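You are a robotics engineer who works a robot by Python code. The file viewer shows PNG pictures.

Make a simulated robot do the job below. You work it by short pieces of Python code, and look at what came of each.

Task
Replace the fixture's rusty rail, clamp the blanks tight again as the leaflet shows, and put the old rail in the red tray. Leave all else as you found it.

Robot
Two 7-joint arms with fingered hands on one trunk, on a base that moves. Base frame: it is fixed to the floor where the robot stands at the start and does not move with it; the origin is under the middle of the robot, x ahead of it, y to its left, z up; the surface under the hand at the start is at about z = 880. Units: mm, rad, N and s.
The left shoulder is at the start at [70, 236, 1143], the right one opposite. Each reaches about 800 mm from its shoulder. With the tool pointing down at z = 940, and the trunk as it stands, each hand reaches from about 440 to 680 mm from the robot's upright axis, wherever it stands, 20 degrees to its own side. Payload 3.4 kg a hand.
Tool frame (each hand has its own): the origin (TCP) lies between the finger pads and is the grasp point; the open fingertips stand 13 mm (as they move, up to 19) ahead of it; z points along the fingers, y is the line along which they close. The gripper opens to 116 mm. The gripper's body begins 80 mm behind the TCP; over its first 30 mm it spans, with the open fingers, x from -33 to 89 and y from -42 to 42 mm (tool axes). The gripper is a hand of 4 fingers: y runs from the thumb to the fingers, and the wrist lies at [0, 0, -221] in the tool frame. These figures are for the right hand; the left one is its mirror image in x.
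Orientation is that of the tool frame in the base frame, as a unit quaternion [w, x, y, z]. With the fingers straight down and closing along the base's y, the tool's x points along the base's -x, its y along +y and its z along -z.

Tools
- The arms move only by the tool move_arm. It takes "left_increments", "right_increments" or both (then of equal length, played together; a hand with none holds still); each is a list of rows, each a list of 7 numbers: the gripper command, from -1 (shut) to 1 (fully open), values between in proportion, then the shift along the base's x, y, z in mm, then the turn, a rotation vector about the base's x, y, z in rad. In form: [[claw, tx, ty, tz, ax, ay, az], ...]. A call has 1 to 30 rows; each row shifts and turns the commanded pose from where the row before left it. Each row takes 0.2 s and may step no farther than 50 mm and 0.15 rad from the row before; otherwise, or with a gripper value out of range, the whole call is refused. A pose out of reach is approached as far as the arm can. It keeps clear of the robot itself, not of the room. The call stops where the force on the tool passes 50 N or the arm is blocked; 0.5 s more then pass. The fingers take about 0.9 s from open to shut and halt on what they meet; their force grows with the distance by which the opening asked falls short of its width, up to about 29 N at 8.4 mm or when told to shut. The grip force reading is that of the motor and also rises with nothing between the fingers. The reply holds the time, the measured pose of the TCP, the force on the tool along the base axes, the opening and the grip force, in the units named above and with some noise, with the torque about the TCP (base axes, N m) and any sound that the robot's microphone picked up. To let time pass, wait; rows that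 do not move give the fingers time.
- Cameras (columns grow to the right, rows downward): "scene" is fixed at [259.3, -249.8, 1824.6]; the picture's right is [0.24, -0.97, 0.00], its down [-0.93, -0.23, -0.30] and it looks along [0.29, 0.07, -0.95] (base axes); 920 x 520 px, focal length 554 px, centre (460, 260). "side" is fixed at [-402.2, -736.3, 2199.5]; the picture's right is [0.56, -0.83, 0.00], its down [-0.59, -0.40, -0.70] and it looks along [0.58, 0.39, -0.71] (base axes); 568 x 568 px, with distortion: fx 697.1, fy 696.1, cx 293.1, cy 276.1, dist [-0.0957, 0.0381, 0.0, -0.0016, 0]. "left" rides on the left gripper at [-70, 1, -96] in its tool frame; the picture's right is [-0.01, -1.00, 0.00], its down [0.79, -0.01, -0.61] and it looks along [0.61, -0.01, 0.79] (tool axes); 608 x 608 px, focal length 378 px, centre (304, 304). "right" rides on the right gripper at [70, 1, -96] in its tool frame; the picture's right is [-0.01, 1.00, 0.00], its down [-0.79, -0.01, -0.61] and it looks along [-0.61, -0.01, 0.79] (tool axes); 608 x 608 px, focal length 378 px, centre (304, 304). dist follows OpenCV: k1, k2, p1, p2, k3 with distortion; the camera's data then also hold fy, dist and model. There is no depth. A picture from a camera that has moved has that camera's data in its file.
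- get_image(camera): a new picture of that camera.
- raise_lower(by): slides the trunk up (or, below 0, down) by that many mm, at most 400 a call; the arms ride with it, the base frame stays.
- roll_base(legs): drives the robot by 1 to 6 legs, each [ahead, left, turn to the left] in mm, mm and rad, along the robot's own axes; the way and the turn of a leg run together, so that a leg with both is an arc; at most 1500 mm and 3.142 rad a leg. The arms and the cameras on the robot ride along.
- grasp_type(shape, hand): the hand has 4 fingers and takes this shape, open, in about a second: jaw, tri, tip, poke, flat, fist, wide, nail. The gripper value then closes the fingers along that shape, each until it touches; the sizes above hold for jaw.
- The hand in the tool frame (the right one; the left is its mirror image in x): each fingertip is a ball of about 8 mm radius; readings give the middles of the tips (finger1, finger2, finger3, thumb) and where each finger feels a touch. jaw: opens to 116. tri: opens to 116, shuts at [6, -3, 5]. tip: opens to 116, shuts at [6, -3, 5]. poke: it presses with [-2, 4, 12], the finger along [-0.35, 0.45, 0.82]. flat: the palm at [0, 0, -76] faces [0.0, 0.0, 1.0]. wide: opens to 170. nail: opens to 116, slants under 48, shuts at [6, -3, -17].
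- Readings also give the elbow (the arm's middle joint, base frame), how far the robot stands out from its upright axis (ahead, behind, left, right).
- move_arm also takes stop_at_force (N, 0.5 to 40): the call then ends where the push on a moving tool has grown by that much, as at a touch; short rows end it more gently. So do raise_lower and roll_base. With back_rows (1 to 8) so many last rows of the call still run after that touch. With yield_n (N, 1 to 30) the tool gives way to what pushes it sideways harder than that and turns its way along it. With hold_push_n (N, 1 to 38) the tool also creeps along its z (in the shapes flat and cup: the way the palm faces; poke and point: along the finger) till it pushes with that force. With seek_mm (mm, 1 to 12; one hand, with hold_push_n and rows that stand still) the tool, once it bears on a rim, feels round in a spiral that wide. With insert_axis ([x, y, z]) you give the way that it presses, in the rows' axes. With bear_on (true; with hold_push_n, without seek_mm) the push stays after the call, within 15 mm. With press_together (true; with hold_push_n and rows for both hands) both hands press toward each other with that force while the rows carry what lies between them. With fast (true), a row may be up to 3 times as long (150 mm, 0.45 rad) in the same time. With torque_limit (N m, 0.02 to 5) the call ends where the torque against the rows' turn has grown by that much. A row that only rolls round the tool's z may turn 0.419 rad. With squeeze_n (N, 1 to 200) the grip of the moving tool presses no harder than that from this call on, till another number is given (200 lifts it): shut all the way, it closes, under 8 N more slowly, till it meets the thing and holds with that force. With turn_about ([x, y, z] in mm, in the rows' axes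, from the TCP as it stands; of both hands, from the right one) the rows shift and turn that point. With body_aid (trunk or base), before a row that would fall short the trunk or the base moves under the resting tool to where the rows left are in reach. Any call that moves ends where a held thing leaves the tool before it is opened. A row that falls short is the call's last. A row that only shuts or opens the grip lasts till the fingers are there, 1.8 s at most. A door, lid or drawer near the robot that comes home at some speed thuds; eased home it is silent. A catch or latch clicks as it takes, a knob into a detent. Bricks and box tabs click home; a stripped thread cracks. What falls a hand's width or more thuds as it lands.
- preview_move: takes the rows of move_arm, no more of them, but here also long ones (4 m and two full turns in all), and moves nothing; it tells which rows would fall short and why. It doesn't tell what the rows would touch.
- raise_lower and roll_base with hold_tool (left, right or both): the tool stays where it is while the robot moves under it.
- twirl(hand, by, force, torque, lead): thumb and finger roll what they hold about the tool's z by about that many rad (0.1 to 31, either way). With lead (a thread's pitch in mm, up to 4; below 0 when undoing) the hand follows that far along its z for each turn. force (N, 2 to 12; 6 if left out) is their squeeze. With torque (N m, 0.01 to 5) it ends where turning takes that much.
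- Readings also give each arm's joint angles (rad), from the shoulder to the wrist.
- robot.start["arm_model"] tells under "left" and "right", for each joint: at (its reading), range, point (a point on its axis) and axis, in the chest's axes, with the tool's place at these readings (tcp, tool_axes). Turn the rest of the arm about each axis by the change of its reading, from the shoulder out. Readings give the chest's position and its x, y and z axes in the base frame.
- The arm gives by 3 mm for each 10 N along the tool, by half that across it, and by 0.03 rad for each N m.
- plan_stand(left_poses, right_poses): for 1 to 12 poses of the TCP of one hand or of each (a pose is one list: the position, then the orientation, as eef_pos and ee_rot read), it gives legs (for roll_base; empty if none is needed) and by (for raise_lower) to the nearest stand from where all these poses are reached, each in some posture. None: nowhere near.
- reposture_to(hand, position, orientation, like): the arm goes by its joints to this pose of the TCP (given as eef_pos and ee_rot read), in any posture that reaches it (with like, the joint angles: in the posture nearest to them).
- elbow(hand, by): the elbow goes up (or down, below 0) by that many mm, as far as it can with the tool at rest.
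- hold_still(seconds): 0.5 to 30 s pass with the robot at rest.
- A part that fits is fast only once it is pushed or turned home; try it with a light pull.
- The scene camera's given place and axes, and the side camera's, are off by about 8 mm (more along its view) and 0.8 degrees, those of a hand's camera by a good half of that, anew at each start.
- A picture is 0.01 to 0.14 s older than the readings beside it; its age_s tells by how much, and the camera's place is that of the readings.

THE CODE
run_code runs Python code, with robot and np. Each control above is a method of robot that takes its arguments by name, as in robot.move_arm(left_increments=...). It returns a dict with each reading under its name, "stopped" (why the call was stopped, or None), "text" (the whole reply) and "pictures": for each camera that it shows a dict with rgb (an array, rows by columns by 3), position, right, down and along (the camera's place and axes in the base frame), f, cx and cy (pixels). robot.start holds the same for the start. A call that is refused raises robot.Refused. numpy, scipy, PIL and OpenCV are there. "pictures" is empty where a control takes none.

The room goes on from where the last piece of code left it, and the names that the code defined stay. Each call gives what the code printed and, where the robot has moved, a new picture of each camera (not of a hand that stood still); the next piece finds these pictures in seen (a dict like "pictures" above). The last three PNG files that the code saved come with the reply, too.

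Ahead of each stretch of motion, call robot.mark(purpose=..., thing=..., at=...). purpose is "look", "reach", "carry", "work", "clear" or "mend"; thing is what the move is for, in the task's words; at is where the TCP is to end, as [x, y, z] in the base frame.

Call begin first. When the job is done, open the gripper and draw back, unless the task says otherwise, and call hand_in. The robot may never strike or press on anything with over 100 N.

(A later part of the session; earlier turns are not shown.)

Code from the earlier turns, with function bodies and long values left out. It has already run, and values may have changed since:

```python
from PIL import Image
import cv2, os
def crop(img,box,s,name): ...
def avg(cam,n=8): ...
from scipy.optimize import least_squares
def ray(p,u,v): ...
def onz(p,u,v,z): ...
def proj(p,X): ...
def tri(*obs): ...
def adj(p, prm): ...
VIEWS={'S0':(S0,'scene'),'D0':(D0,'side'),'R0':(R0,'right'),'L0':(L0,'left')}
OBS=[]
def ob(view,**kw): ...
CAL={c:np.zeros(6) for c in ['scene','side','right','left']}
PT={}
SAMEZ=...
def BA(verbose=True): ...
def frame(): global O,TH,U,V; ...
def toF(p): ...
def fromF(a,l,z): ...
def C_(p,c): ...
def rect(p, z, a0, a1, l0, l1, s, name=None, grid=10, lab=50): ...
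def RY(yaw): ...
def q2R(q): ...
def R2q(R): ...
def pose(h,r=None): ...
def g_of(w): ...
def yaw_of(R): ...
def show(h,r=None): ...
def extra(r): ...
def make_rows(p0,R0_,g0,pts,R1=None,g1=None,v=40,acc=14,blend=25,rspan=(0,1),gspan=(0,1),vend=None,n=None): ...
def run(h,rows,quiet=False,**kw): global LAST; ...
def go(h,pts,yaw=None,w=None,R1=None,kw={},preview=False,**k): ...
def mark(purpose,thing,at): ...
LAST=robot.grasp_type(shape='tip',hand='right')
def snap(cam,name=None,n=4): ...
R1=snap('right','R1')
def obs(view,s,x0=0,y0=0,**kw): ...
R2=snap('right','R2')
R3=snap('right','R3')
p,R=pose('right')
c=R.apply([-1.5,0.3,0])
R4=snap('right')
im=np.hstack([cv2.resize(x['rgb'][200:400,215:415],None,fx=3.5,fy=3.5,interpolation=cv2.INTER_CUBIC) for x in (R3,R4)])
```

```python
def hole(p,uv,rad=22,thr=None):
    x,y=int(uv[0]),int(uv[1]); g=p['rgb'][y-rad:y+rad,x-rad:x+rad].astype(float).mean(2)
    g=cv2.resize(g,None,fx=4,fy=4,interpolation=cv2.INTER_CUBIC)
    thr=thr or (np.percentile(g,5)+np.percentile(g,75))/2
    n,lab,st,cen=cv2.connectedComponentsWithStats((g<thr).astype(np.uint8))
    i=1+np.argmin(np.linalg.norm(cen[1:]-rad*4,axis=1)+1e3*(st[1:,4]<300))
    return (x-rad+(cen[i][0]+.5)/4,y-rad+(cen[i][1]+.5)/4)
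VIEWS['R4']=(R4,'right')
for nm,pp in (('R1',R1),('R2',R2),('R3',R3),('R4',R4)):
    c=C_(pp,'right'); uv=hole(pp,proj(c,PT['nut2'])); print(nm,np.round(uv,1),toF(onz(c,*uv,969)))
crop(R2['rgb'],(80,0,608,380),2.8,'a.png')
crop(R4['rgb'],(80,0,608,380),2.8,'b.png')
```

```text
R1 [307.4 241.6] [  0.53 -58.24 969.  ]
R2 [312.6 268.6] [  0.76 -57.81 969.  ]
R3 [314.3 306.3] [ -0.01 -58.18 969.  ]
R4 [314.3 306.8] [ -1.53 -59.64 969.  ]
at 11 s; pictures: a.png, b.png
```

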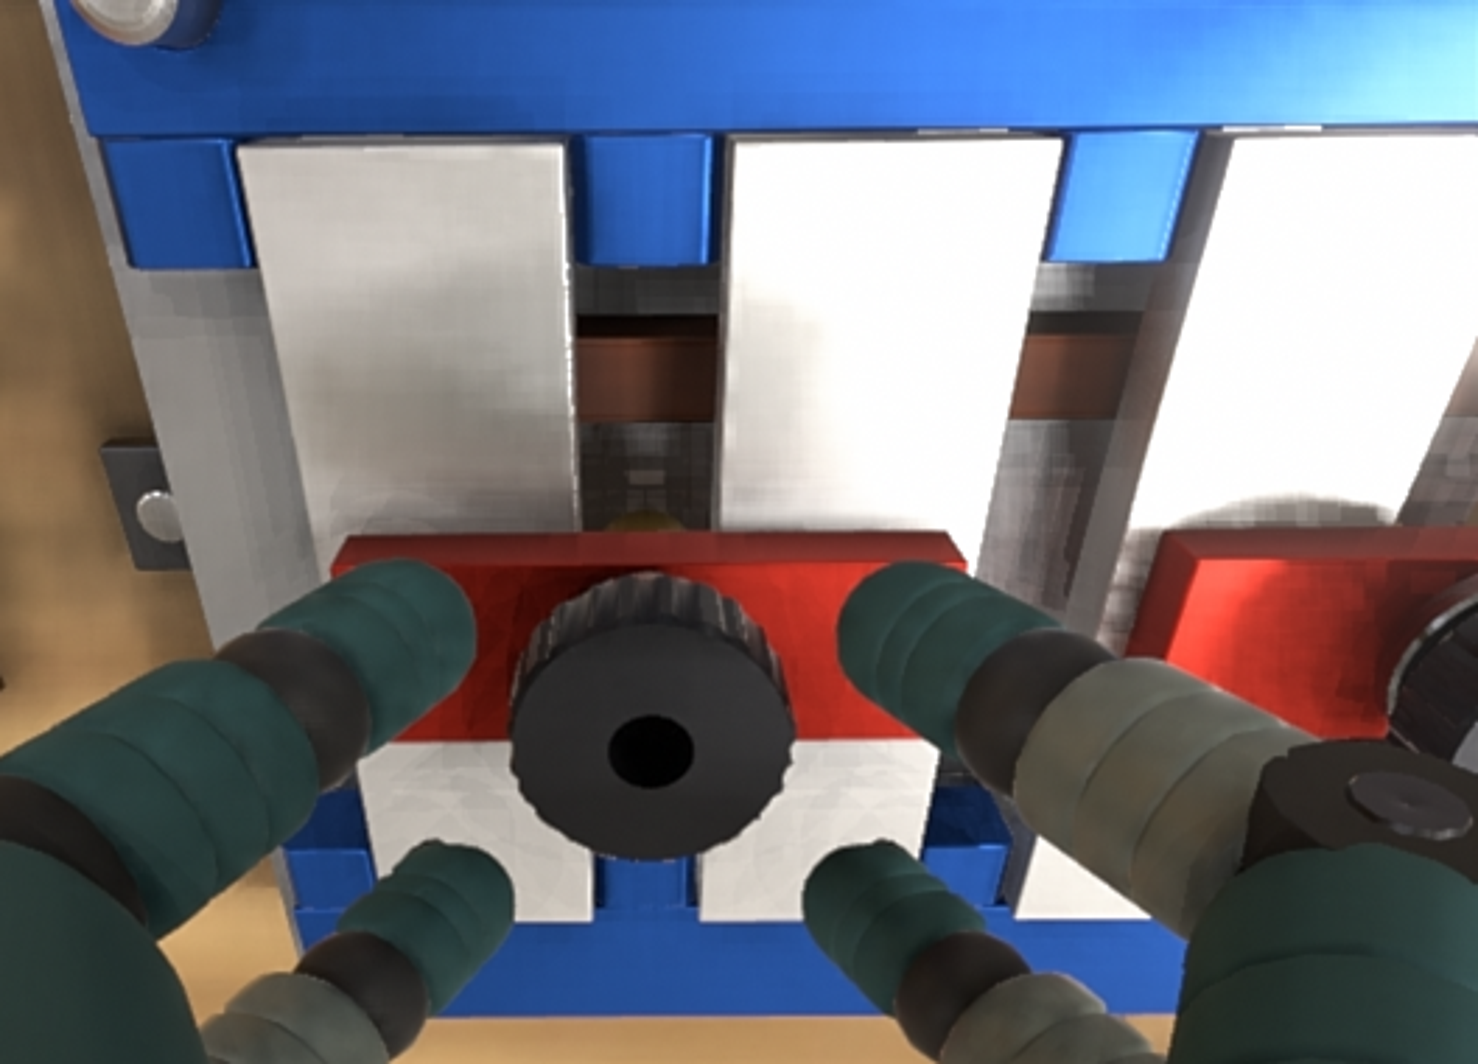

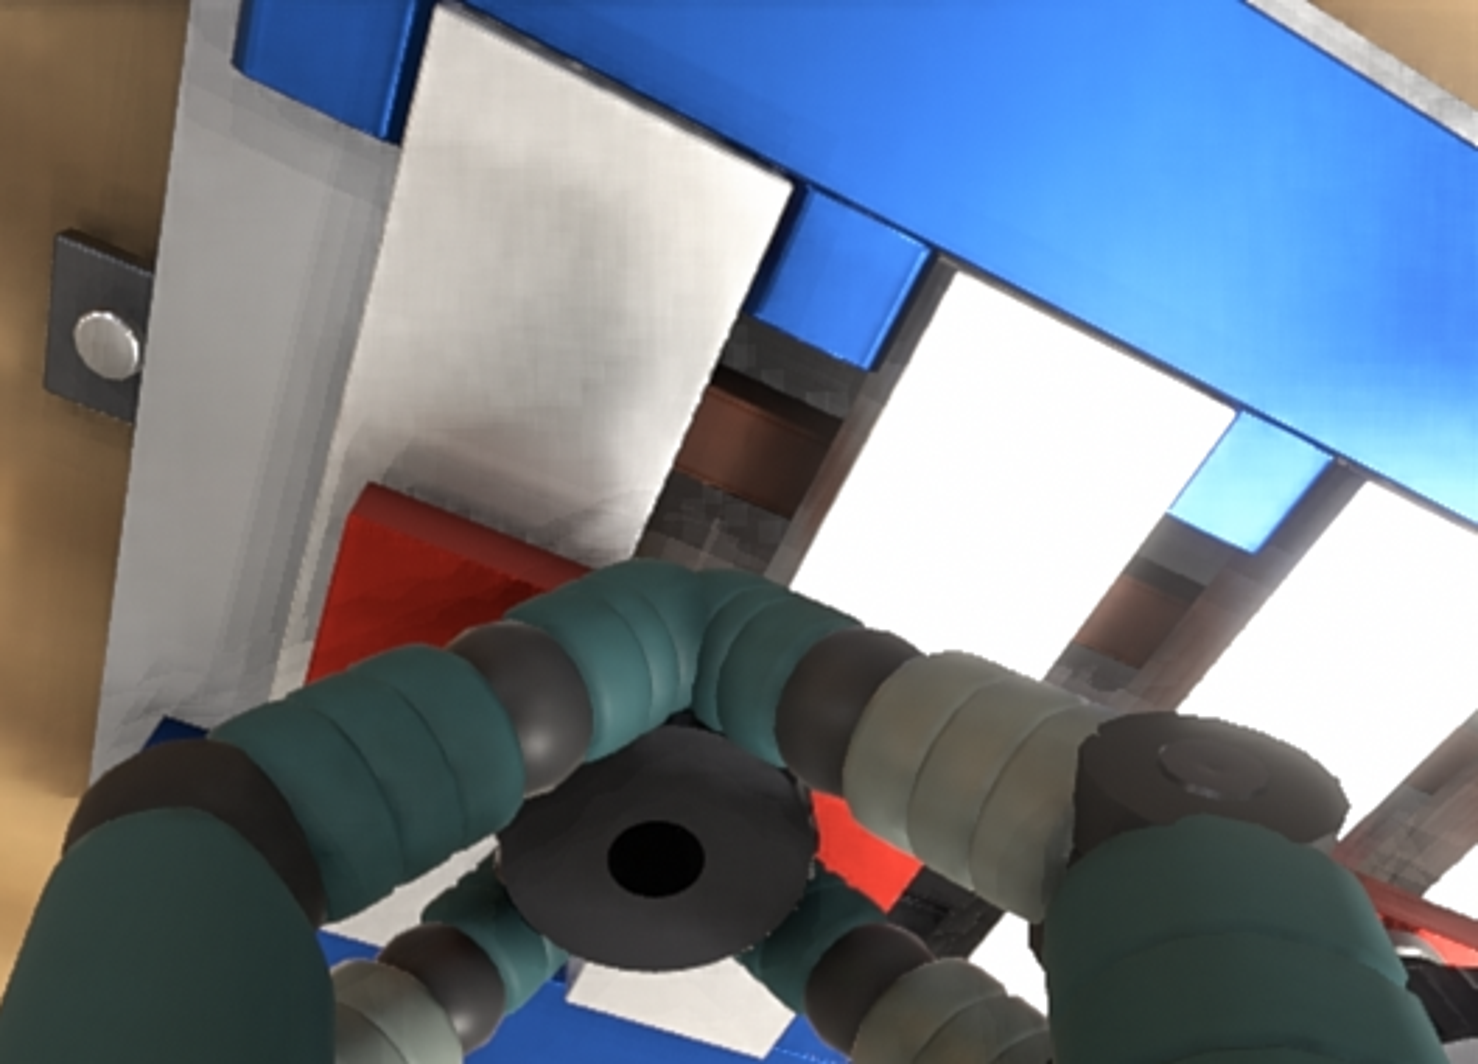

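```python
mark('work','right clamp nut',(0,-58.4,965))
p,R=pose('right'); c=R.apply([-1.5,0.8,0])
run('right',[[g_of(16),0,0,0,0,0,0],[g_of(24),c[0],c[1],0,0,0,0]])
print(LAST['right_fingertips'])
R5=snap('right','R5')
LAST=robot.twirl(hand='right',by=-6.28,force=8,lead=-1.5); show('right'); print(extra(LAST),LAST['right_fingertips'],LAST['right_joint angles'])
R6=snap('right','R6')
for nm,pp in (('R5',R5),('R6',R6)):
    c=C_(pp,'right'); uv=hole(pp,(314,305)); print(nm,np.round(uv,1),toF(onz(c,*uv,969)))
```

```text
right t 13.2 F-frame [  0.75 -57.6  963.2 ] yaw-TH 22.92 tilt [-0.51  0.05] F [ 0.28 -1.17  1.3 ] T [-0.02, -0.02, -0.02] w 24.9 gf 0.1 stop None
    ["right joints allow a turn about the tool's z of: [1.047, -5.236]"]
[[19.4, 20.4, 4.7], [-19.4, 21.0, 3.9], [-18.2, -20.3, 4.1], [18.2, -20.0, 4.5]]
right t 38.2 F-frame [  0.52 -60.1  966.4 ] yaw-TH -157.42 tilt [-0.32 -0.12] F [-0.44 -0.25 -0.1 ] T [0.0, 0.01, 0.02] w 25.9 gf 0.0 stop None
['left_mean force: [-0.11, -0.02, 0.16]', 'right_mean force: [0.07, 0.32, -0.32]', 'fingers rolled: -6.283', 'strokes: 3'] [[18.7, 20.1, 4.0], [-18.8, 22.7, 4.6], [-19.1, -21.3, 5.3], [19.4, -21.4, 5.7]] [-0.679, 2.276, 0.583, 1.85, -1.098, 1.239, -1.021]
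R5 [311.  298.4] [ -0.66 -58.83 969.  ]
R6 [316.9 300.6] [  0.3  -63.12 969.  ]
at 38 s; pictures: scene, right, side
```

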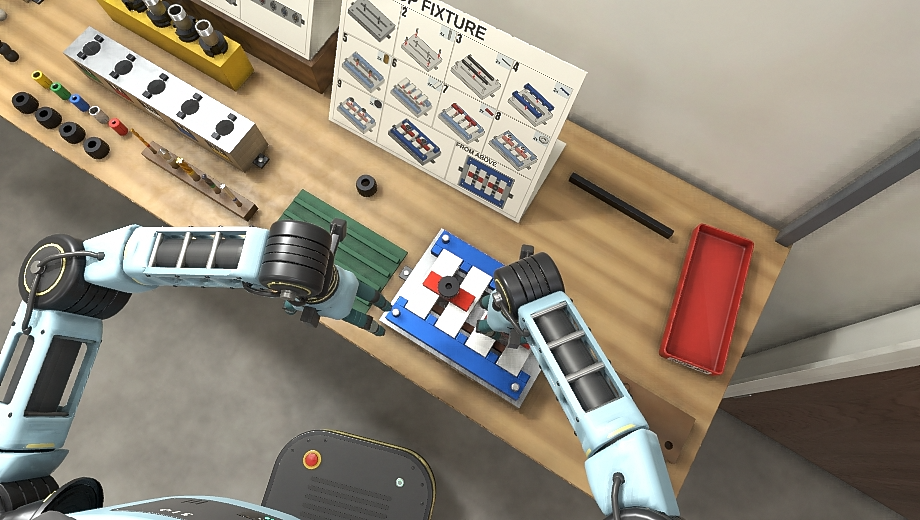

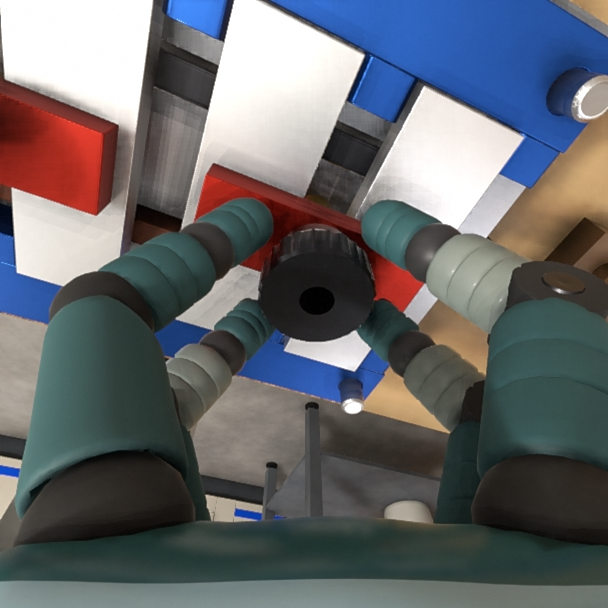

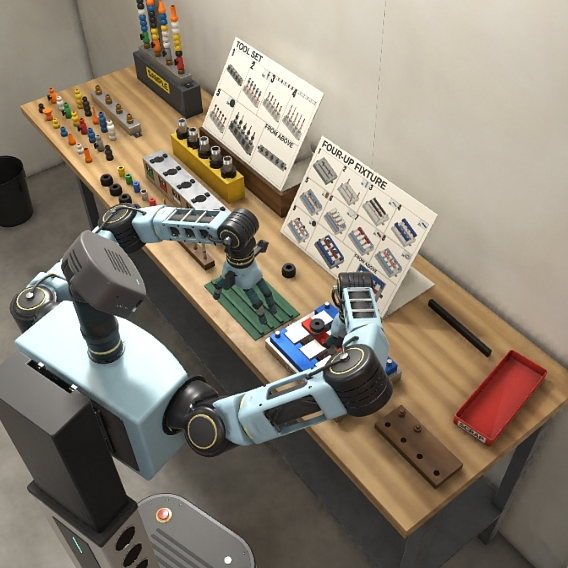

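```python
crop(R6['rgb'],(0,0,608,440),2.5,'a.png')
crop(R5['rgb'],(0,0,608,440),2.5,'b.png')
```

```text
at 38 s; pictures: a.png, b.png
```

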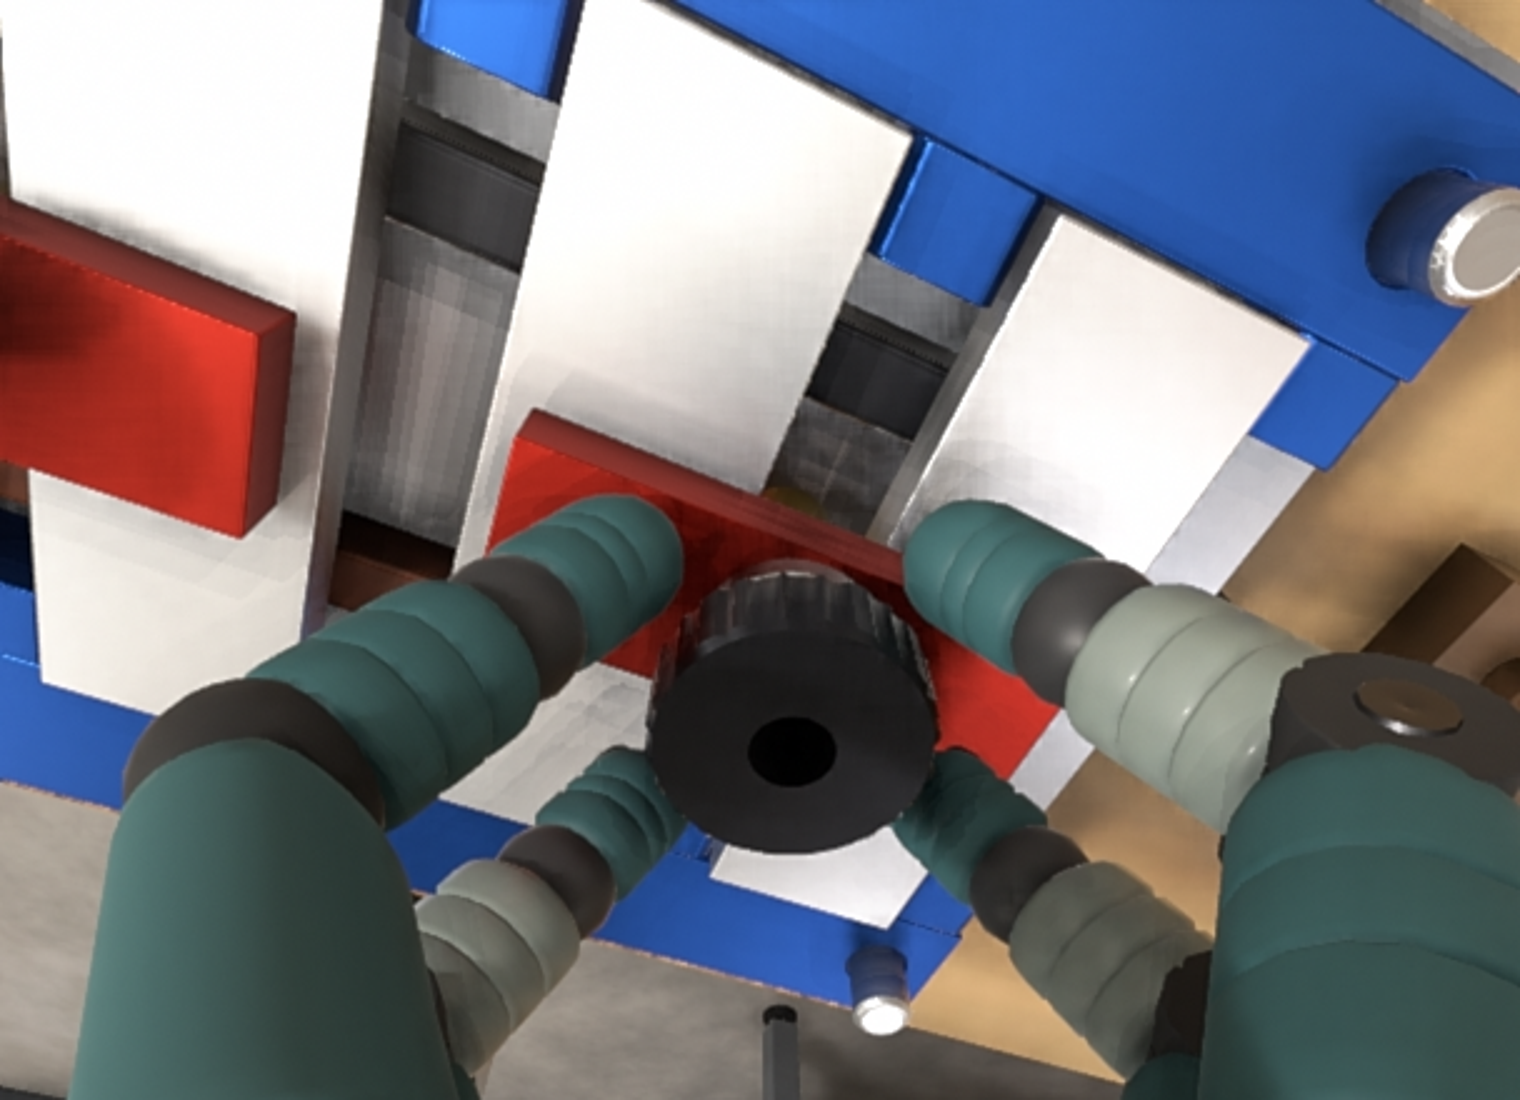

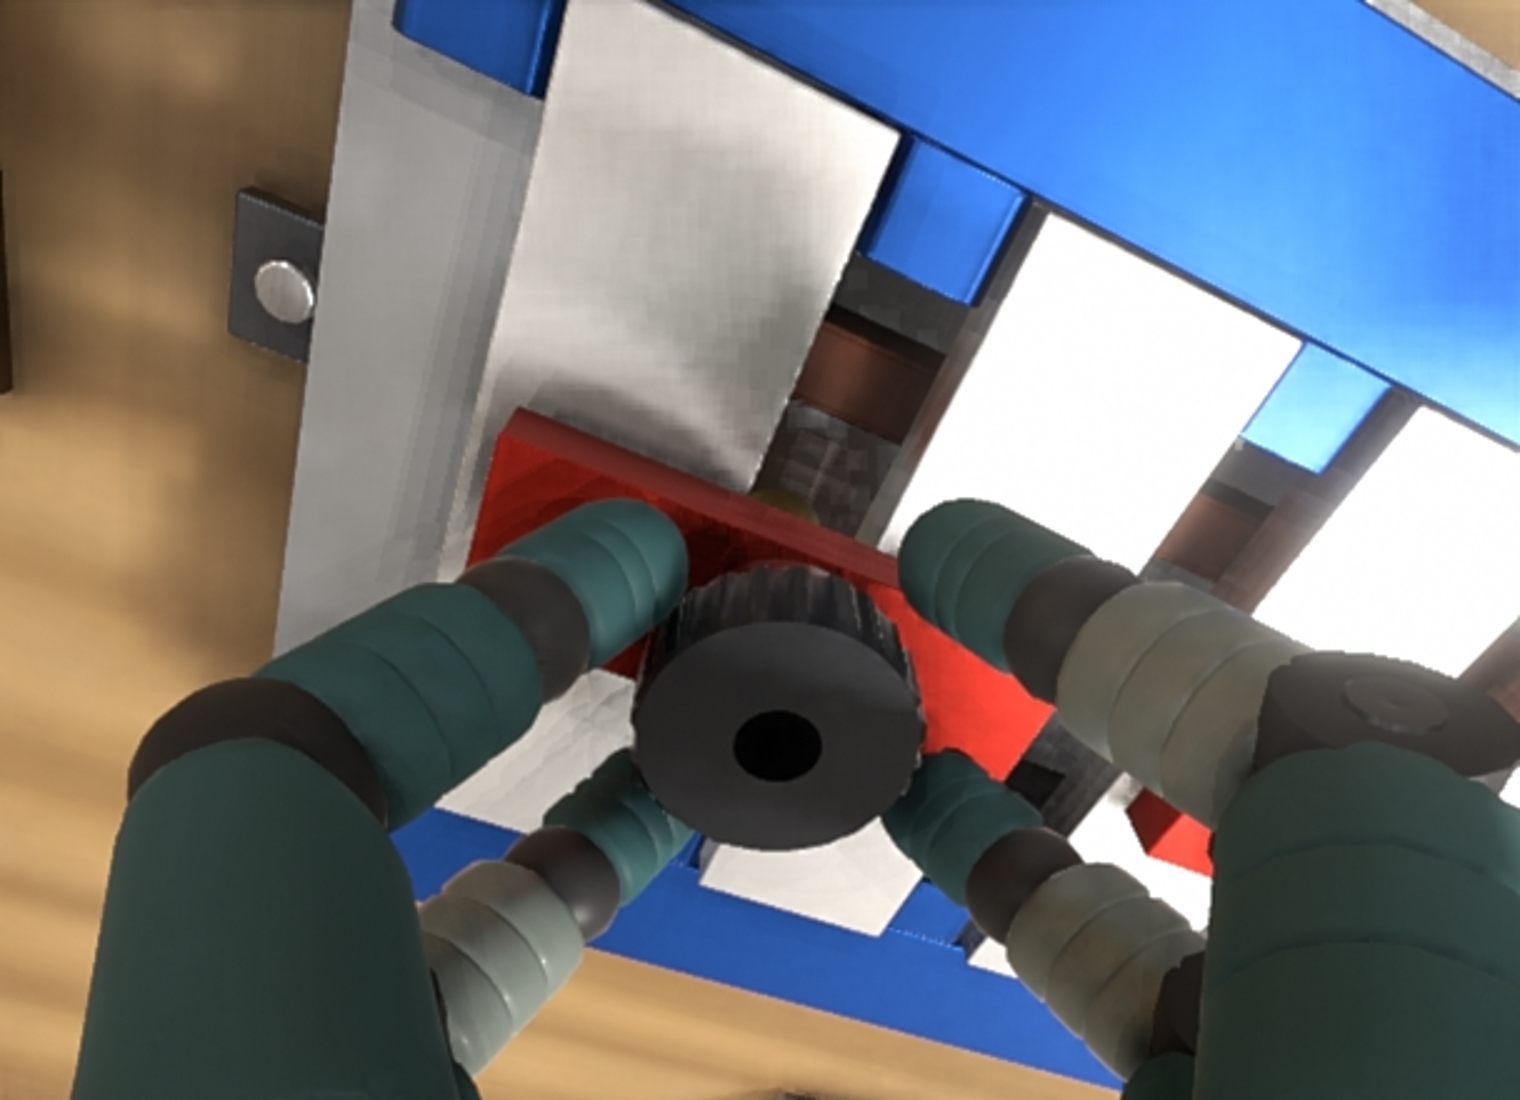

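```python
obs('R2',2.8,80,0,b4NR=(238,149),b4NL=(563,143),b3NR=(734,140),b3NL=(1061,138),b2NR=(1234,138),b4FL=(591,921),b3FR=(700,921),b2FR=(1014,917),tabR=(156,516),s2NL=(966,562),s1NR=(1198,560),nut2=((312.6-80)*2.8,268.6*2.8))
obs('R4',2.8,80,0,b4NR=(436,6),b4NL=(792,188),b3NR=(958,272),b3NL=(1234,412),b2NR=(1367,482),b3FR=(567,1000),b3FL=(765,1058),tabR=(105,345),s2NR=(350,518))
obs('R5',2.5,b4NL=(898,134),b3NR=(1051,213),b3NL=(1301,343),b2NR=(1421,406),b3FR=(701,885),b3FL=(876,936),b2FR=(968,962),tabR=(283,291),s2NR=(498,437),nut2a=(311*2.5,298.4*2.5))
obs('R6',2.5,b3FR=(910,137),b4FL=(1060,216),b4FR=(1309,341),b4NL=(711,877),b4NR=(885,927),b2NL=(42,683),NR=(881,1016),FR=(1489,245),s2FL=(514,438),s1FR=(258,334),s1NR=(242,538),nut2b=(316.9*2.5,300.6*2.5))
obs('R1',2.4,s1NR=(1139,448))
OBS[:]=[o for o in OBS if o[1] not in('t34R','t34L','tRR','tabL')]
for k in('t34R','t34L','tRR','tabL'): PT.pop(k,None)
SAMEZ[-1]+=['s1NR','s1FR']
import inspect
HSIG=[0.8,0.003]
def BA(verbose=True):
    names=sorted({o[1] for o in OBS}); cams=list(CAL)
    x0=[CAL[c] for c in cams]
    for n in names:
        if n in PT: x0.append(PT[n])
        else:
            o=[o for o in OBS if o[1]==n][0]; x0.append(onz(VIEWS[o[0]][0],*o[2],950))
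    hv=[v for v in VIEWS if VIEWS[v][1] in('left','right') and any(o[0]==v for o in OBS)]
    x0=np.concatenate(x0+[np.zeros(6*len(hv))]); n0=24+3*len(names)
    byv={v:([names.index(o[1]) for o in OBS if o[0]==v],np.array([o[2] for o in OBS if o[0]==v])) for v in VIEWS if any(o[0]==v for o in OBS)}
    def f(x):
        C={c:x[6*i:6*i+6] for i,c in enumerate(cams)}; XA=x[24:n0].reshape(-1,3); X=dict(zip(names,XA))
        E={v:x[n0+6*i:n0+6*i+6] for i,v in enumerate(hv)}
        r=[((proj(adj(VIEWS[v][0],C[VIEWS[v][1]]+E.get(v,0)),XA[ix])-uv)/0.5).ravel() for v,(ix,uv) in byv.items()]
        for c in cams:
            s=(5,0.009) if c in('scene','side') else (3,0.005)
            r+= [C[c][:3]/s[0],C[c][3:]/s[1]]
        for v in hv: r+=[E[v][:3]/HSIG[0],E[v][3:]/HSIG[1]]
        for g in SAMEZ:
            z=np.array([X[n][2] for n in g if n in X])
            if len(z)>1: r.append((z-z.mean())/0.2)
        for n in X:
            if n.startswith('nut2') and n!='nut2': r.append((X[n]-X['nut2'])[:2]/0.1)
        r.append((XA[:,2]-920)/200)
        return np.concatenate(r)
    s=least_squares(f,x0,loss='soft_l1',x_scale='jac',max_nfev=40)
    for i,c in enumerate(cams): CAL[c]=s.x[6*i:6*i+6]
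    for i,n in enumerate(names): PT[n]=s.x[24+3*i:27+3*i]
    for i,v in enumerate(hv): VERR[v]=s.x[n0+6*i:n0+6*i+6]
    r=f(s.x)[:2*len(OBS)].reshape(-1,2)*0.5
    if verbose:
        for c in cams: print(c,CAL[c][:3],np.degrees(CAL[c][3:]))
        for v in hv: print(v,VERR[v][:3],np.degrees(VERR[v][3:]))
        print('rms',np.sqrt((r**2).mean()),np.abs(r).max())
VERR={}
BA(); frame(); print(O,np.degrees(TH))
for n in PT: print(n,toF(PT[n]))
```

```text
scene [-0.06 -5.51  5.96] [0.87 0.13 0.16]
side [-0.57  0.14 -1.9 ] [ 0.15 -0.46  0.31]
right [-2.93  1.19 -0.52] [ 0.02  0.2  -0.23]
left [ 0.08 -0.57  0.17] [0.06 0.02 0.11]
R0 [ 0.33  0.37 -0.49] [-0.    0.03  0.05]
L0 [ 0.05 -0.02  0.02] [0.02 0.01 0.04]
R1 [-0.06 -0.08  0.17] [ 0.07 -0.   -0.01]
R2 [-0.65 -0.31 -0.12] [0.12 0.05 0.03]
R4 [ 0.52  0.76 -0.56] [-0.19 -0.01 -0.04]
R5 [0.37 0.19 1.09] [-0.08 -0.1  -0.01]
R6 [-3.43  0.    0.24] [ 0.05 -0.06 -0.12]
rms 0.31072056553738087 1.6208968659135508
[ 478.37 -229.58    0.  ] -18.209106897087036
FL [ 75.66 112.57 940.82]
FR [  75.77 -112.75  940.8 ]
NL [-75.66 112.43 940.8 ]
NR [ -75.77 -112.25  940.89]
b1FL [ 60.88 105.32 932.29]
b1FR [ 60.86  68.27 932.28]
b1NL [-60.12 105.85 932.3 ]
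b1NR [-60.5   67.97 932.33]
b2FL [ 60.59  47.46 932.28]
b2FR [ 59.5    9.98 932.29]
b2NL [-60.36  48.08 932.31]
b2NR [-60.22   9.89 932.33]
b3FL [ 59.8  -10.02 932.24]
b3FR [ 59.72 -48.05 932.3 ]
b3NL [-60.36 -10.24 932.2 ]
b3NR [-60.43 -48.11 932.35]
b4FL [ 59.52 -68.33 932.38]
b4FR [  59.63 -106.29  932.2 ]
b4NL [-60.41 -68.26 932.25]
b4NR [ -60.3  -106.17  932.18]
collet [102.09 304.56 901.51]
h1 [ -20.77 -215.1   896.44]
h2 [ -21.05 -264.92  896.44]
h3 [ -21.17 -314.72  896.44]
h4 [ -21.44 -364.37  896.44]
matFR [ 33.81 167.98 881.13]
matNR [-104.01  167.26  881.14]
nut1 [  0.18  58.28 969.06]
nut2 [ -0.11 -58.24 969.05]
p1 [  20.92 -215.4   911.35]
p2 [  20.8  -265.48  911.33]
plFL [ 97.48 135.58 907.9 ]
plFR [  95.99 -134.24  907.9 ]
plNL [-96.97 134.81 907.9 ]
plNR [ -97.29 -135.46  907.9 ]
s2FL [ 13.29 -15.31 944.41]
s2FR [  13.1  -101.14  944.42]
s2NL [-14.17 -15.76 944.37]
s2NR [ -14.14 -100.93  944.35]
tabR [  -1.22 -147.25  887.87]
nut2a [ -0.12 -58.23 968.76]
nut2b [ -0.12 -58.23 971.23]
s1FR [ 13.86  15.2  944.36]
s1NR [-13.86  15.23 944.25]
at 38 s; pictures: none, as the robot has not moved
```

```python
import datetime
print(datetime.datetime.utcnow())
mark('work','right clamp nut',(0,-58.4,976))
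LAST=robot.twirl(hand='right',by=-31,force=8,lead=-2.0); show('right'); print(extra(LAST),LAST['right_fingertips'],LAST['right_joint angles'])
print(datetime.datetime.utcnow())
R7=snap('right','R7'); crop(R7['rgb'],(0,0,608,440),2.5,'a.png')
```

```text
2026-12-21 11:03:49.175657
right t 111.5 F-frame [  0.75 -58.51 970.4 ] yaw-TH -67.33 tilt [ 0.07 -0.41] F [-0.06  0.82 -0.8 ] T [-0.01, 0.03, -0.01] w 20.3 gf 0.0 stop None
['left_mean force: [-0.01, 0.04, -0.28]', 'right_mean force: [-0.14, 0.94, -0.62]', 'right_touch: [[14.4, 9.8, 4.1], [-13.7, 10.2, 3.8], [-13.5, -11.7, 4.2], [13.8, -11.4, 2.9]]', 'fingers rolled: -17.279', 'strokes: 7'] [[18.4, 14.2, 4.3], [-19.4, 15.7, 3.7], [-18.5, -16.4, 3.0], [19.4, -17.0, 3.4]] [-0.721, 2.236, 0.661, 1.848, -1.147, 1.292, -2.569]
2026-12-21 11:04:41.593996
at 112 s; pictures: scene, right, side, a.png
```

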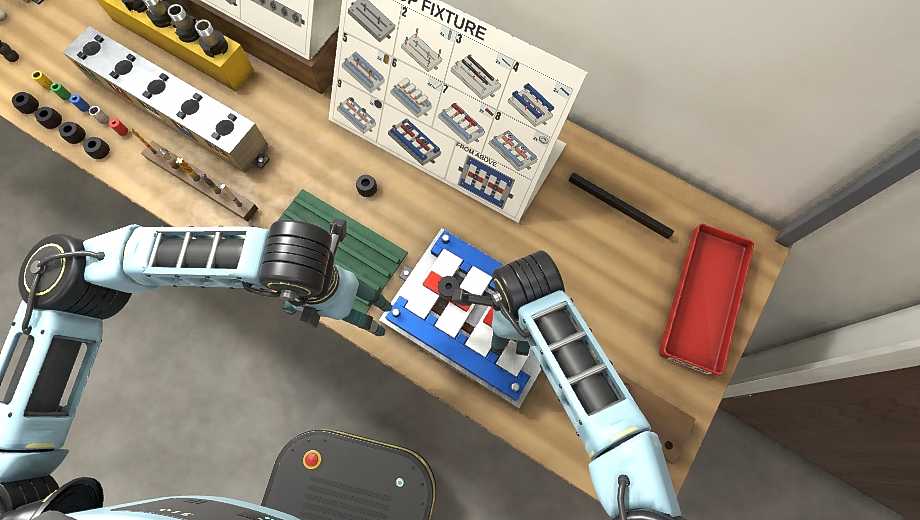

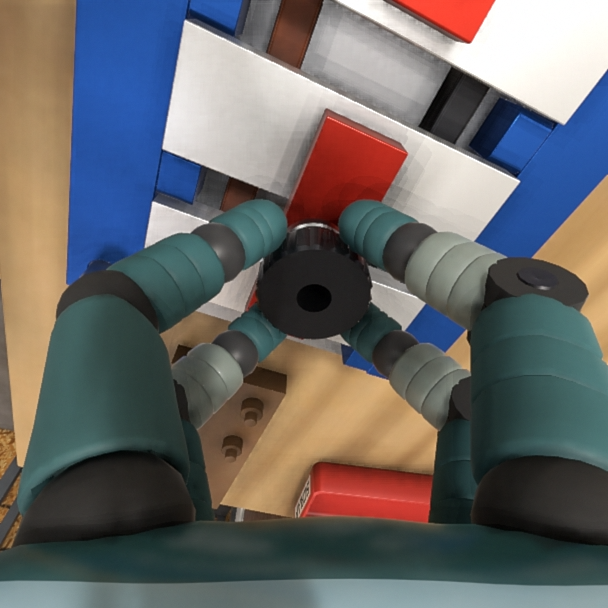

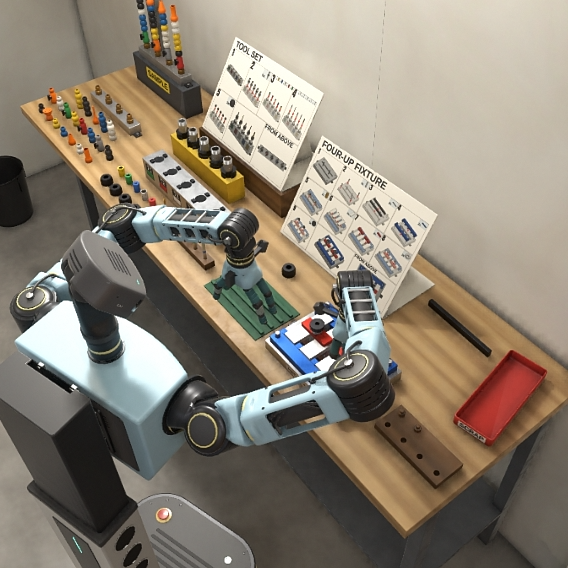

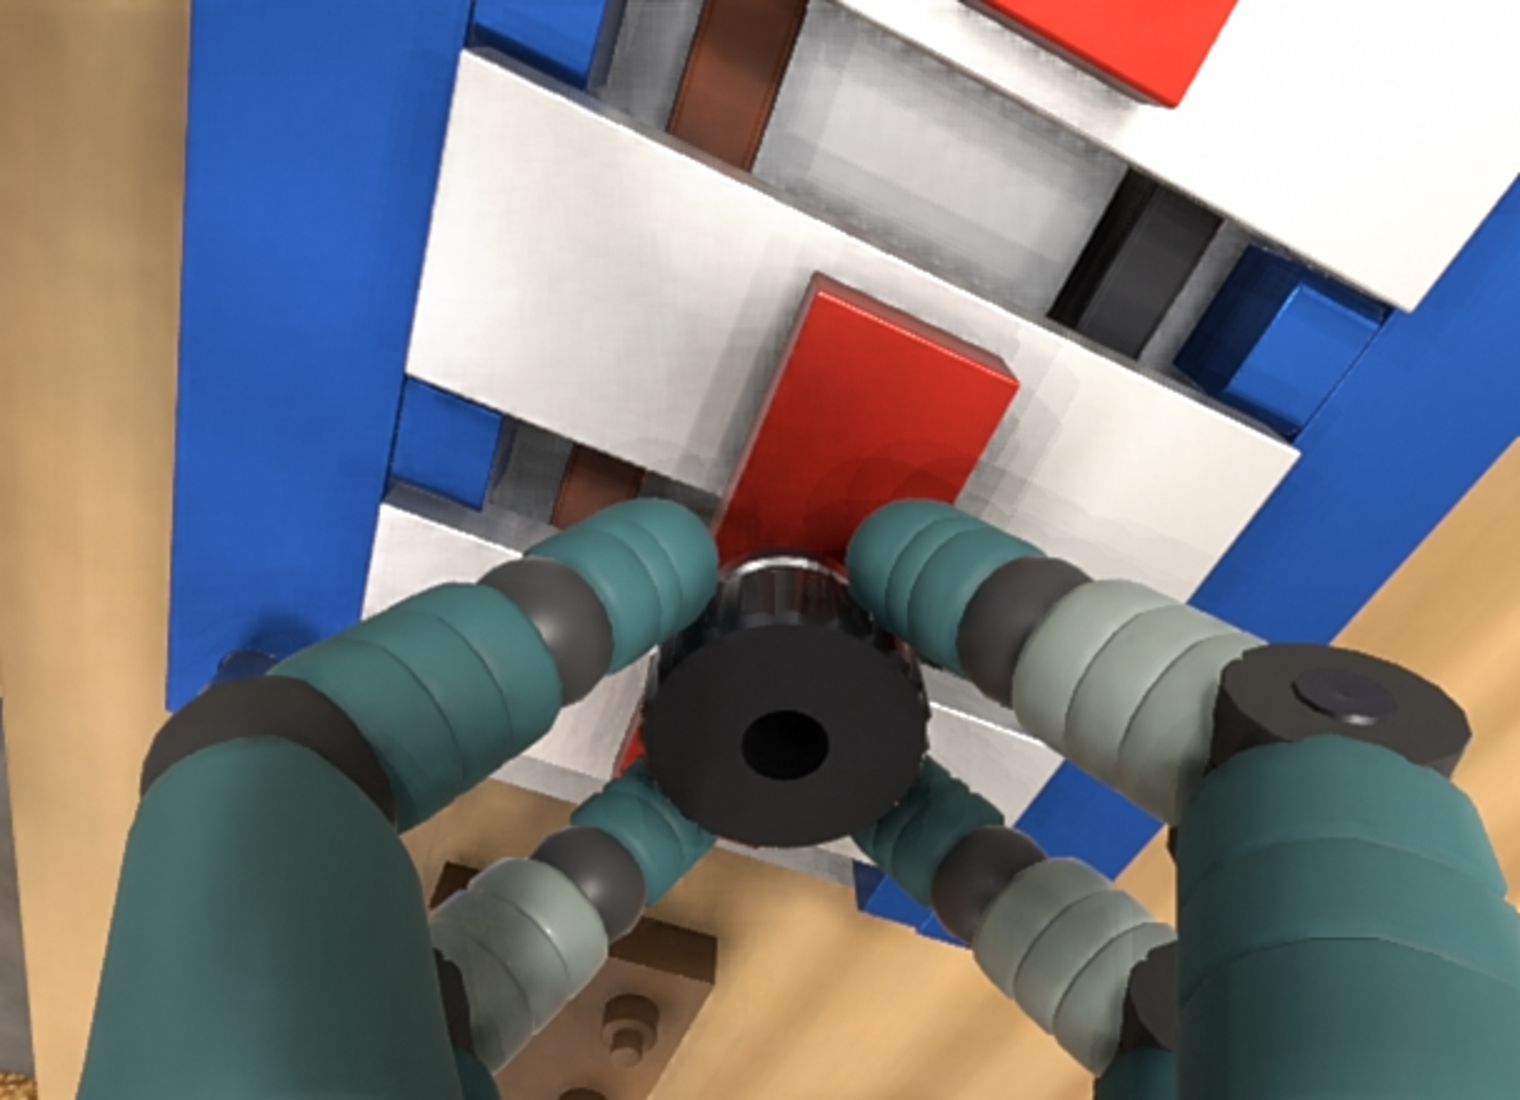

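```python
print(LAST['text']); print(LAST.keys())
c=C_(R7,'right'); uv=hole(R7,(314,300)); print(uv)
obs('R7',2.5,b3NL=(463,53),b3NR=(406,374),b3FL=(1298,455),b2FR=(1411,310),b4NL=(383,504),b4FL=(1064,757),s2NL=(819,292),s2FL=(1018,384),s1FR=(1175,105),p1=(627,1053),nut2c=(uv[0]*2.5,uv[1]*2.5))
BA(); frame(); print([(k,toF(PT[k])) for k in PT if k.startswith('nut')])
```

```text
time_s: 111.5
left_eef_pos: [411.5, -34.2, 1037.0]
left_ee_rot: [-0.001, 0.0, 1.0, 0.0]
left_ft_force: [-0.1, -0.2, 0.5]
left_mean force: [-0.01, 0.04, -0.28]
left_torque: [0.02, -0.02, 0.0]
left_grip_width: 115.9
left_grip_force: 0.0
left_shape: jaw
left_fingertips: [[-18.8, 65.8, 5.5], [19.3, 66.4, 5.7], [19.2, -65.4, 4.7], [-19.2, -66.0, 4.8]]
left_joint angles: [1.63, 0.154, -1.276, 1.585, -1.506, 1.874, -0.122]
left_elbow: [343.9, 249.9, 1170.4]
right_eef_pos: [460.8, -285.4, 970.4]
right_ee_rot: [0.002, 0.679, 0.734, -0.003]
right_ft_force: [0.2, 0.8, -0.8]
right_mean force: [-0.14, 0.94, -0.62]
right_torque: [-0.01, 0.03, -0.01]
right_grip_width: 20.3
right_grip_force: 0.0
right_shape: tip
right_fingertips: [[18.4, 14.2, 4.3], [-19.4, 15.7, 3.7], [-18.5, -16.4, 3.0], [19.4, -17.0, 3.4]]
right_touch: [[14.4, 9.8, 4.1], [-13.7, 10.2, 3.8], [-13.5, -11.7, 4.2], [13.8, -11.4, 2.9]]
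right_joint angles: [-0.721, 2.236, 0.661, 1.848, -1.147, 1.292, -2.569]
right_elbow: [208.5, -440.0, 1264.8]
trunk travel left (down, up): [-650.0, 290.0]
robot x, y, heading: [0.5, 0.9, -0.002]
stands out: [519.0, 263.0, 312.0, 519.0]
chest position: [3.3, -0.7, 1143.1]
chest axes: [[1.0, 0.0, -0.0029], [0.0, 1.0, 0.001], [0.0029, -0.001, 1.0]]
fingers rolled: -17.279
strokes: 7
dict_keys(['stopped', 'text', 'time_s', 'left_eef_pos', 'left_ee_rot', 'left_ft_force', 'left_mean force', 'left_torque', 'left_grip_width', 'left_grip_force', 'left_shape', 'left_fingertips', 'left_joint angles', 'left_elbow', 'right_eef_pos', 'right_ee_rot', 'right_ft_force', 'right_mean force', 'right_torque', 'right_grip_width', 'right_grip_force', 'right_shape', 'right_fingertips', 'right_touch', 'right_joint angles', 'right_elbow', 'trunk travel left (down, up)', 'robot x, y, heading', 'stands out', 'chest position', 'chest axes', 'fingers rolled', 'strokes', 'pictures'])
(np.float64(314.18038053390814), np.float64(298.12535234621123))
scene [ 0.13 -5.76  7.46] [0.81 0.24 0.17]
side [-0.21 -0.05 -1.9 ] [ 0.12 -0.41  0.32]
right [-4.27  1.63 -0.18] [ 0.03  0.13 -0.26]
left [ 2.09 -0.51  0.3 ] [0.06 0.04 0.12]
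R0 [ 0.38  0.3  -0.62] [0.04 0.03 0.06]
L0 [ 0.12 -0.04  0.02] [0.02 0.02 0.04]
R1 [-0.37 -0.08  0.44] [0.07 0.06 0.02]
R2 [-0.91 -0.36 -0.04] [0.07 0.09 0.05]
R4 [ 0.25  0.41 -0.83] [-0.15 -0.   -0.03]
R5 [ 0.1  -0.24  0.75] [-0.07 -0.08 -0.01]
R6 [-0.36  0.01  0.12] [ 0.1   0.01 -0.05]
R7 [0.47 0.07 0.04] [-0.07 -0.05 -0.13]
rms 0.3414507412810878 1.738607527372551
[('nut1', array([  0.03,  57.97, 969.44])), ('nut2', array([ -0.27, -58.09, 969.45])), ('nut2a', array([ -0.28, -58.08, 969.2 ])), ('nut2b', array([ -0.27, -58.08, 971.34])), ('nut2c', array([ -0.28, -58.1 , 973.66]))]
at 112 s; pictures: none, as the robot has not moved
```

```python
mark('work','right clamp nut',(0,-58.2,975))
run('right',[[-1,0,0,0,0,0,0]],squeeze_n=10)
print(LAST['right_fingertips'])
run('right',[[-1,0,0,1.5,0,0,0]]*3,stop_at_force=3)
R8=snap('right','R8'); print(hole(R8,(314,300))); crop(R8['rgb'],(0,0,608,440),2.5,'a.png')
```

```text
right t 112.2 F-frame [  0.29 -56.74 970.2 ] yaw-TH -67.31 tilt [ 0.07 -0.41] F [ 0.29  1.67 -0.5 ] T [-0.03, -0.01, 0.03] w 18.2 gf 6.9 stop None
    ['left_mean force: [0.36, 0.19, 0.04]', 'right_mean force: [0.55, 0.26, 0.02]', 'right_touch: [[14.8, 9.3, 3.3], [-15.2, 9.4, 4.2], [-14.7, -10.6, 3.6], [15.2, -11.2, 3.6]]', "right joints allow a turn about the tool's z of: [5.76, -0.349]"]
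[[18.9, 13.7, 4.3], [-19.5, 14.2, 3.7], [-18.9, -15.1, 4.1], [18.9, -15.3, 2.8]]
right t 113.4 F-frame [  0.23 -56.86 970.1 ] yaw-TH -67.31 tilt [ 0.22 -0.35] F [ 1.3  1.8 -0.4] T [-0.02, -0.02, -0.02] w 18.4 gf 10.3 stop stopped in row 3 (right hand): the force on the tool changed by as much as was asked; the commanded pose now lies on the row's line, as far along as the tool got
    ['right_touch: [[14.1, 9.8, 4.6], [-15.4, 9.3, 2.6], [-14.2, -11.4, 3.6], [14.9, -10.5, 3.5]]', "right joints allow a turn about the tool's z of: [5.76, -0.349]", "stopped in row 3 (right hand): the force on the tool changed by as much as was asked; the commanded pose now lies on the row's line, as far along as the tool got"]
(np.float64(314.3886053021571), np.float64(298.3511855754981))
at 113 s; pictures: scene, side, a.png
```

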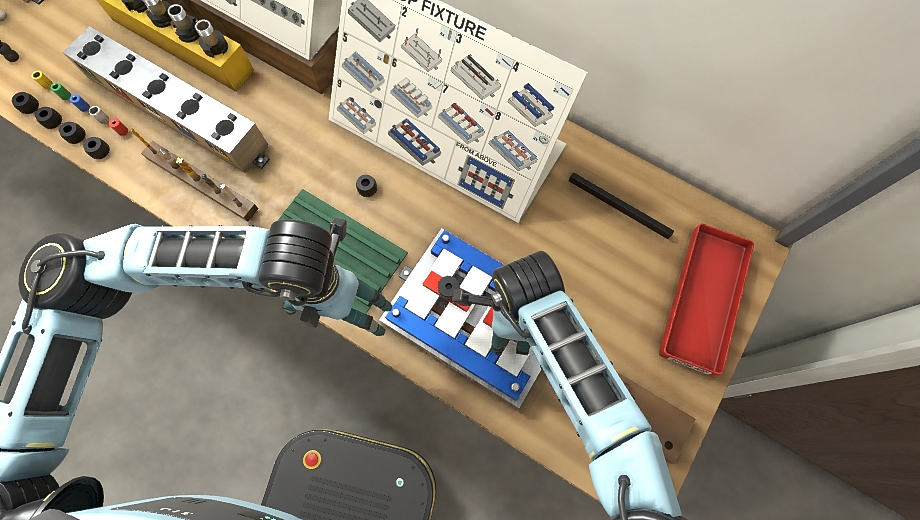

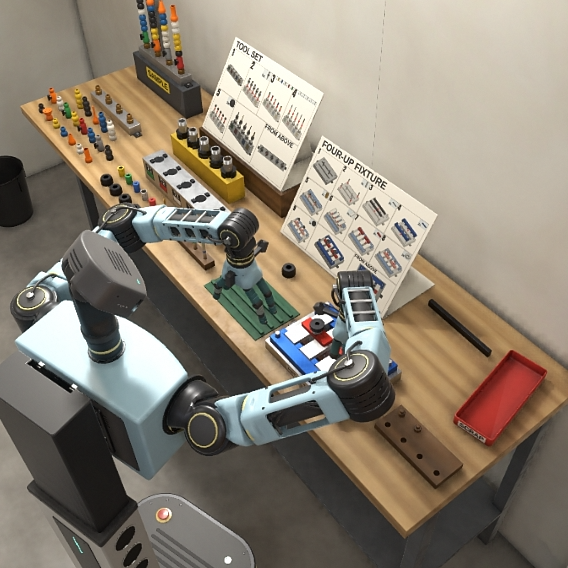

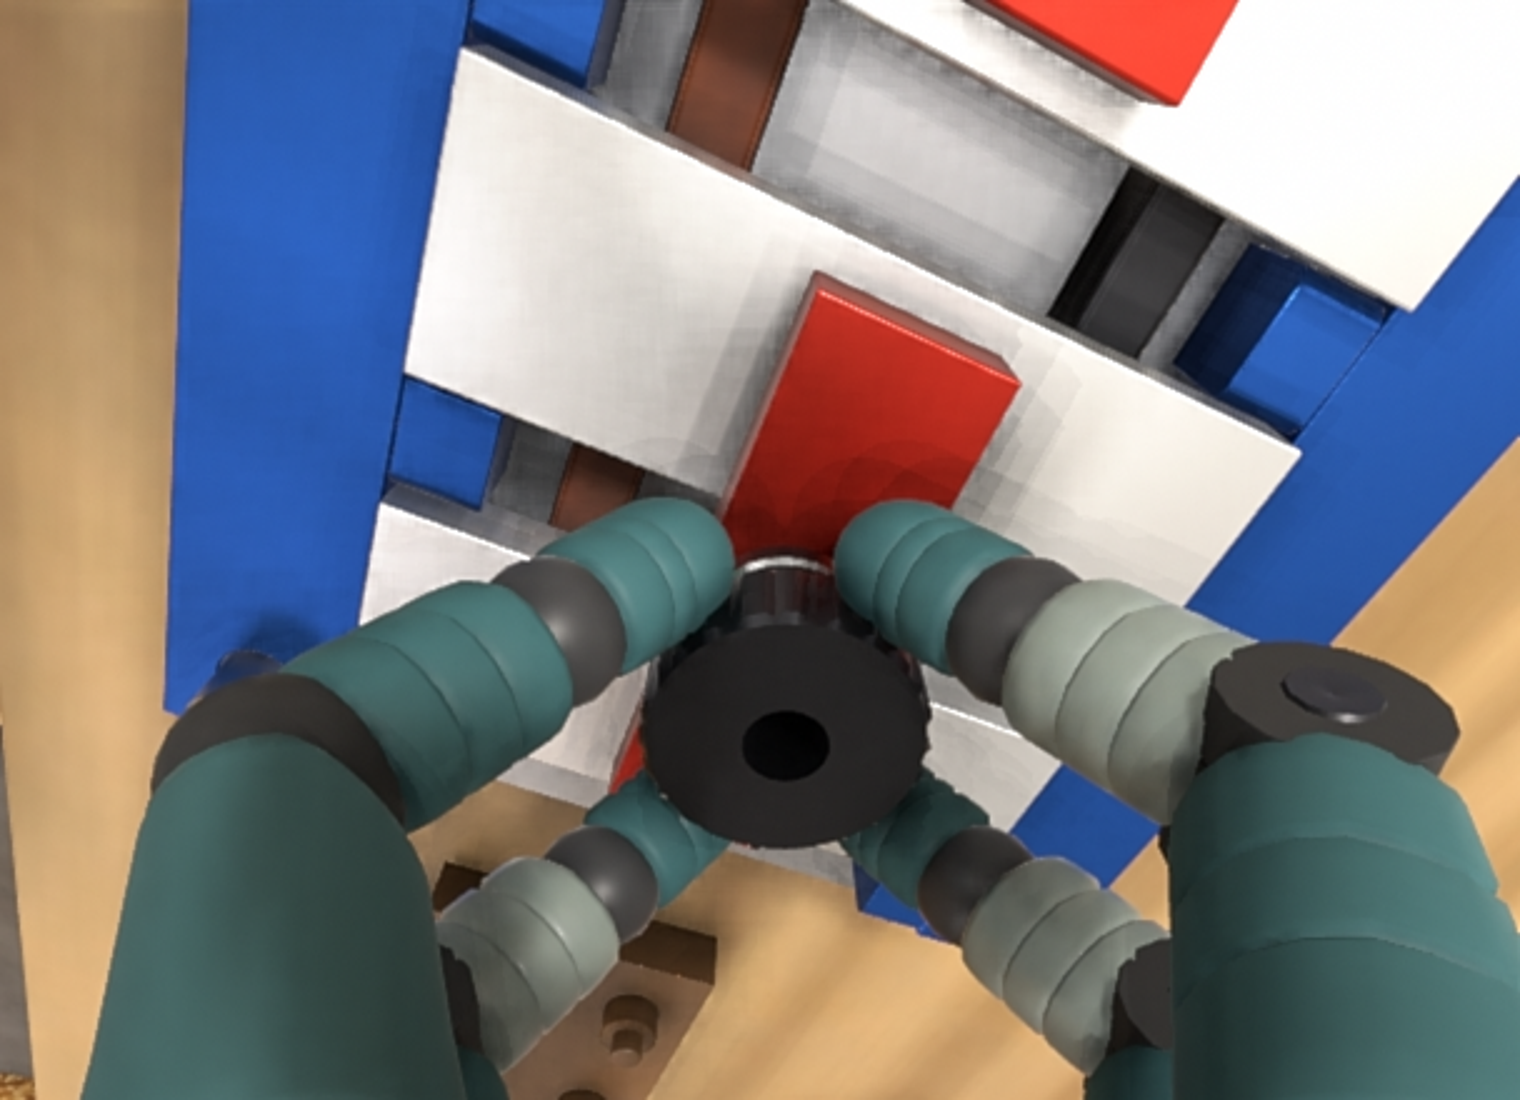

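```python
def spin_rows(ang,g,dz=0,n=None):
    n=n or int(np.ceil(abs(ang)/0.41))
    return [[g,0,0,dz/n,0,0,ang/n] for i in range(n)]
def undo_stroke(h,back,fwd):
    rows=[[g_of(29),0,0,0,0,0,0]]+(spin_rows(-back,g_of(29)) if back else [])+[[-1,0,0,0,0,0,0]]+spin_rows(fwd,-1,dz=2*fwd/(2*np.pi))
    return run(h,rows,squeeze_n=10)
mark('work','right clamp nut',(0,-58.2,973))
undo_stroke('right',5.5,5.5)
run('right',[[-1,0,0,1.5,0,0,0]]*3,stop_at_force=3)
R9=snap('right','R9'); print(hole(R9,(314,300))); crop(R9['rgb'],(0,0,608,440),2.5,'a.png')
```

```text
right t 121.6 F-frame [  1.3  -58.83 970.1 ] yaw-TH -67.47 tilt [ 0.22 -0.35] F [-0.56  2.03 -0.7 ] T [-0.01, 0.03, -0.03] w 16.0 gf 7.1 stop None
    ['right_touch: [[13.9, 11.8, 4.1], [-13.5, 9.1, 2.7], [-14.2, -10.8, 3.9], [15.5, -11.5, 2.6]]', "right joints allow a turn about the tool's z of: [5.76, -0.524]"]
right t 122.7 F-frame [  1.27 -58.73 970.2 ] yaw-TH -67.47 tilt [ 0.26 -0.25] F [-0.44  0.38 -0.2 ] T [0.01, -0.01, 0.0] w 14.8 gf 9.2 stop stopped in row 3 (right hand): the force on the tool changed by as much as was asked; the commanded pose now lies on the row's line, as far along as the tool got
    ['right_touch: [[14.9, 11.5, 3.8], [-14.9, 10.6, 2.4], [-14.6, -9.4, 4.2], [14.8, -10.9, 4.5]]', "right joints allow a turn about the tool's z of: [5.76, -0.524]", "stopped in row 3 (right hand): the force on the tool changed by as much as was asked; the commanded pose now lies on the row's line, as far along as the tool got"]
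(np.float64(315.2283898996492), np.float64(297.55905808925513))
at 123 s; pictures: scene, right, side, a.png
```

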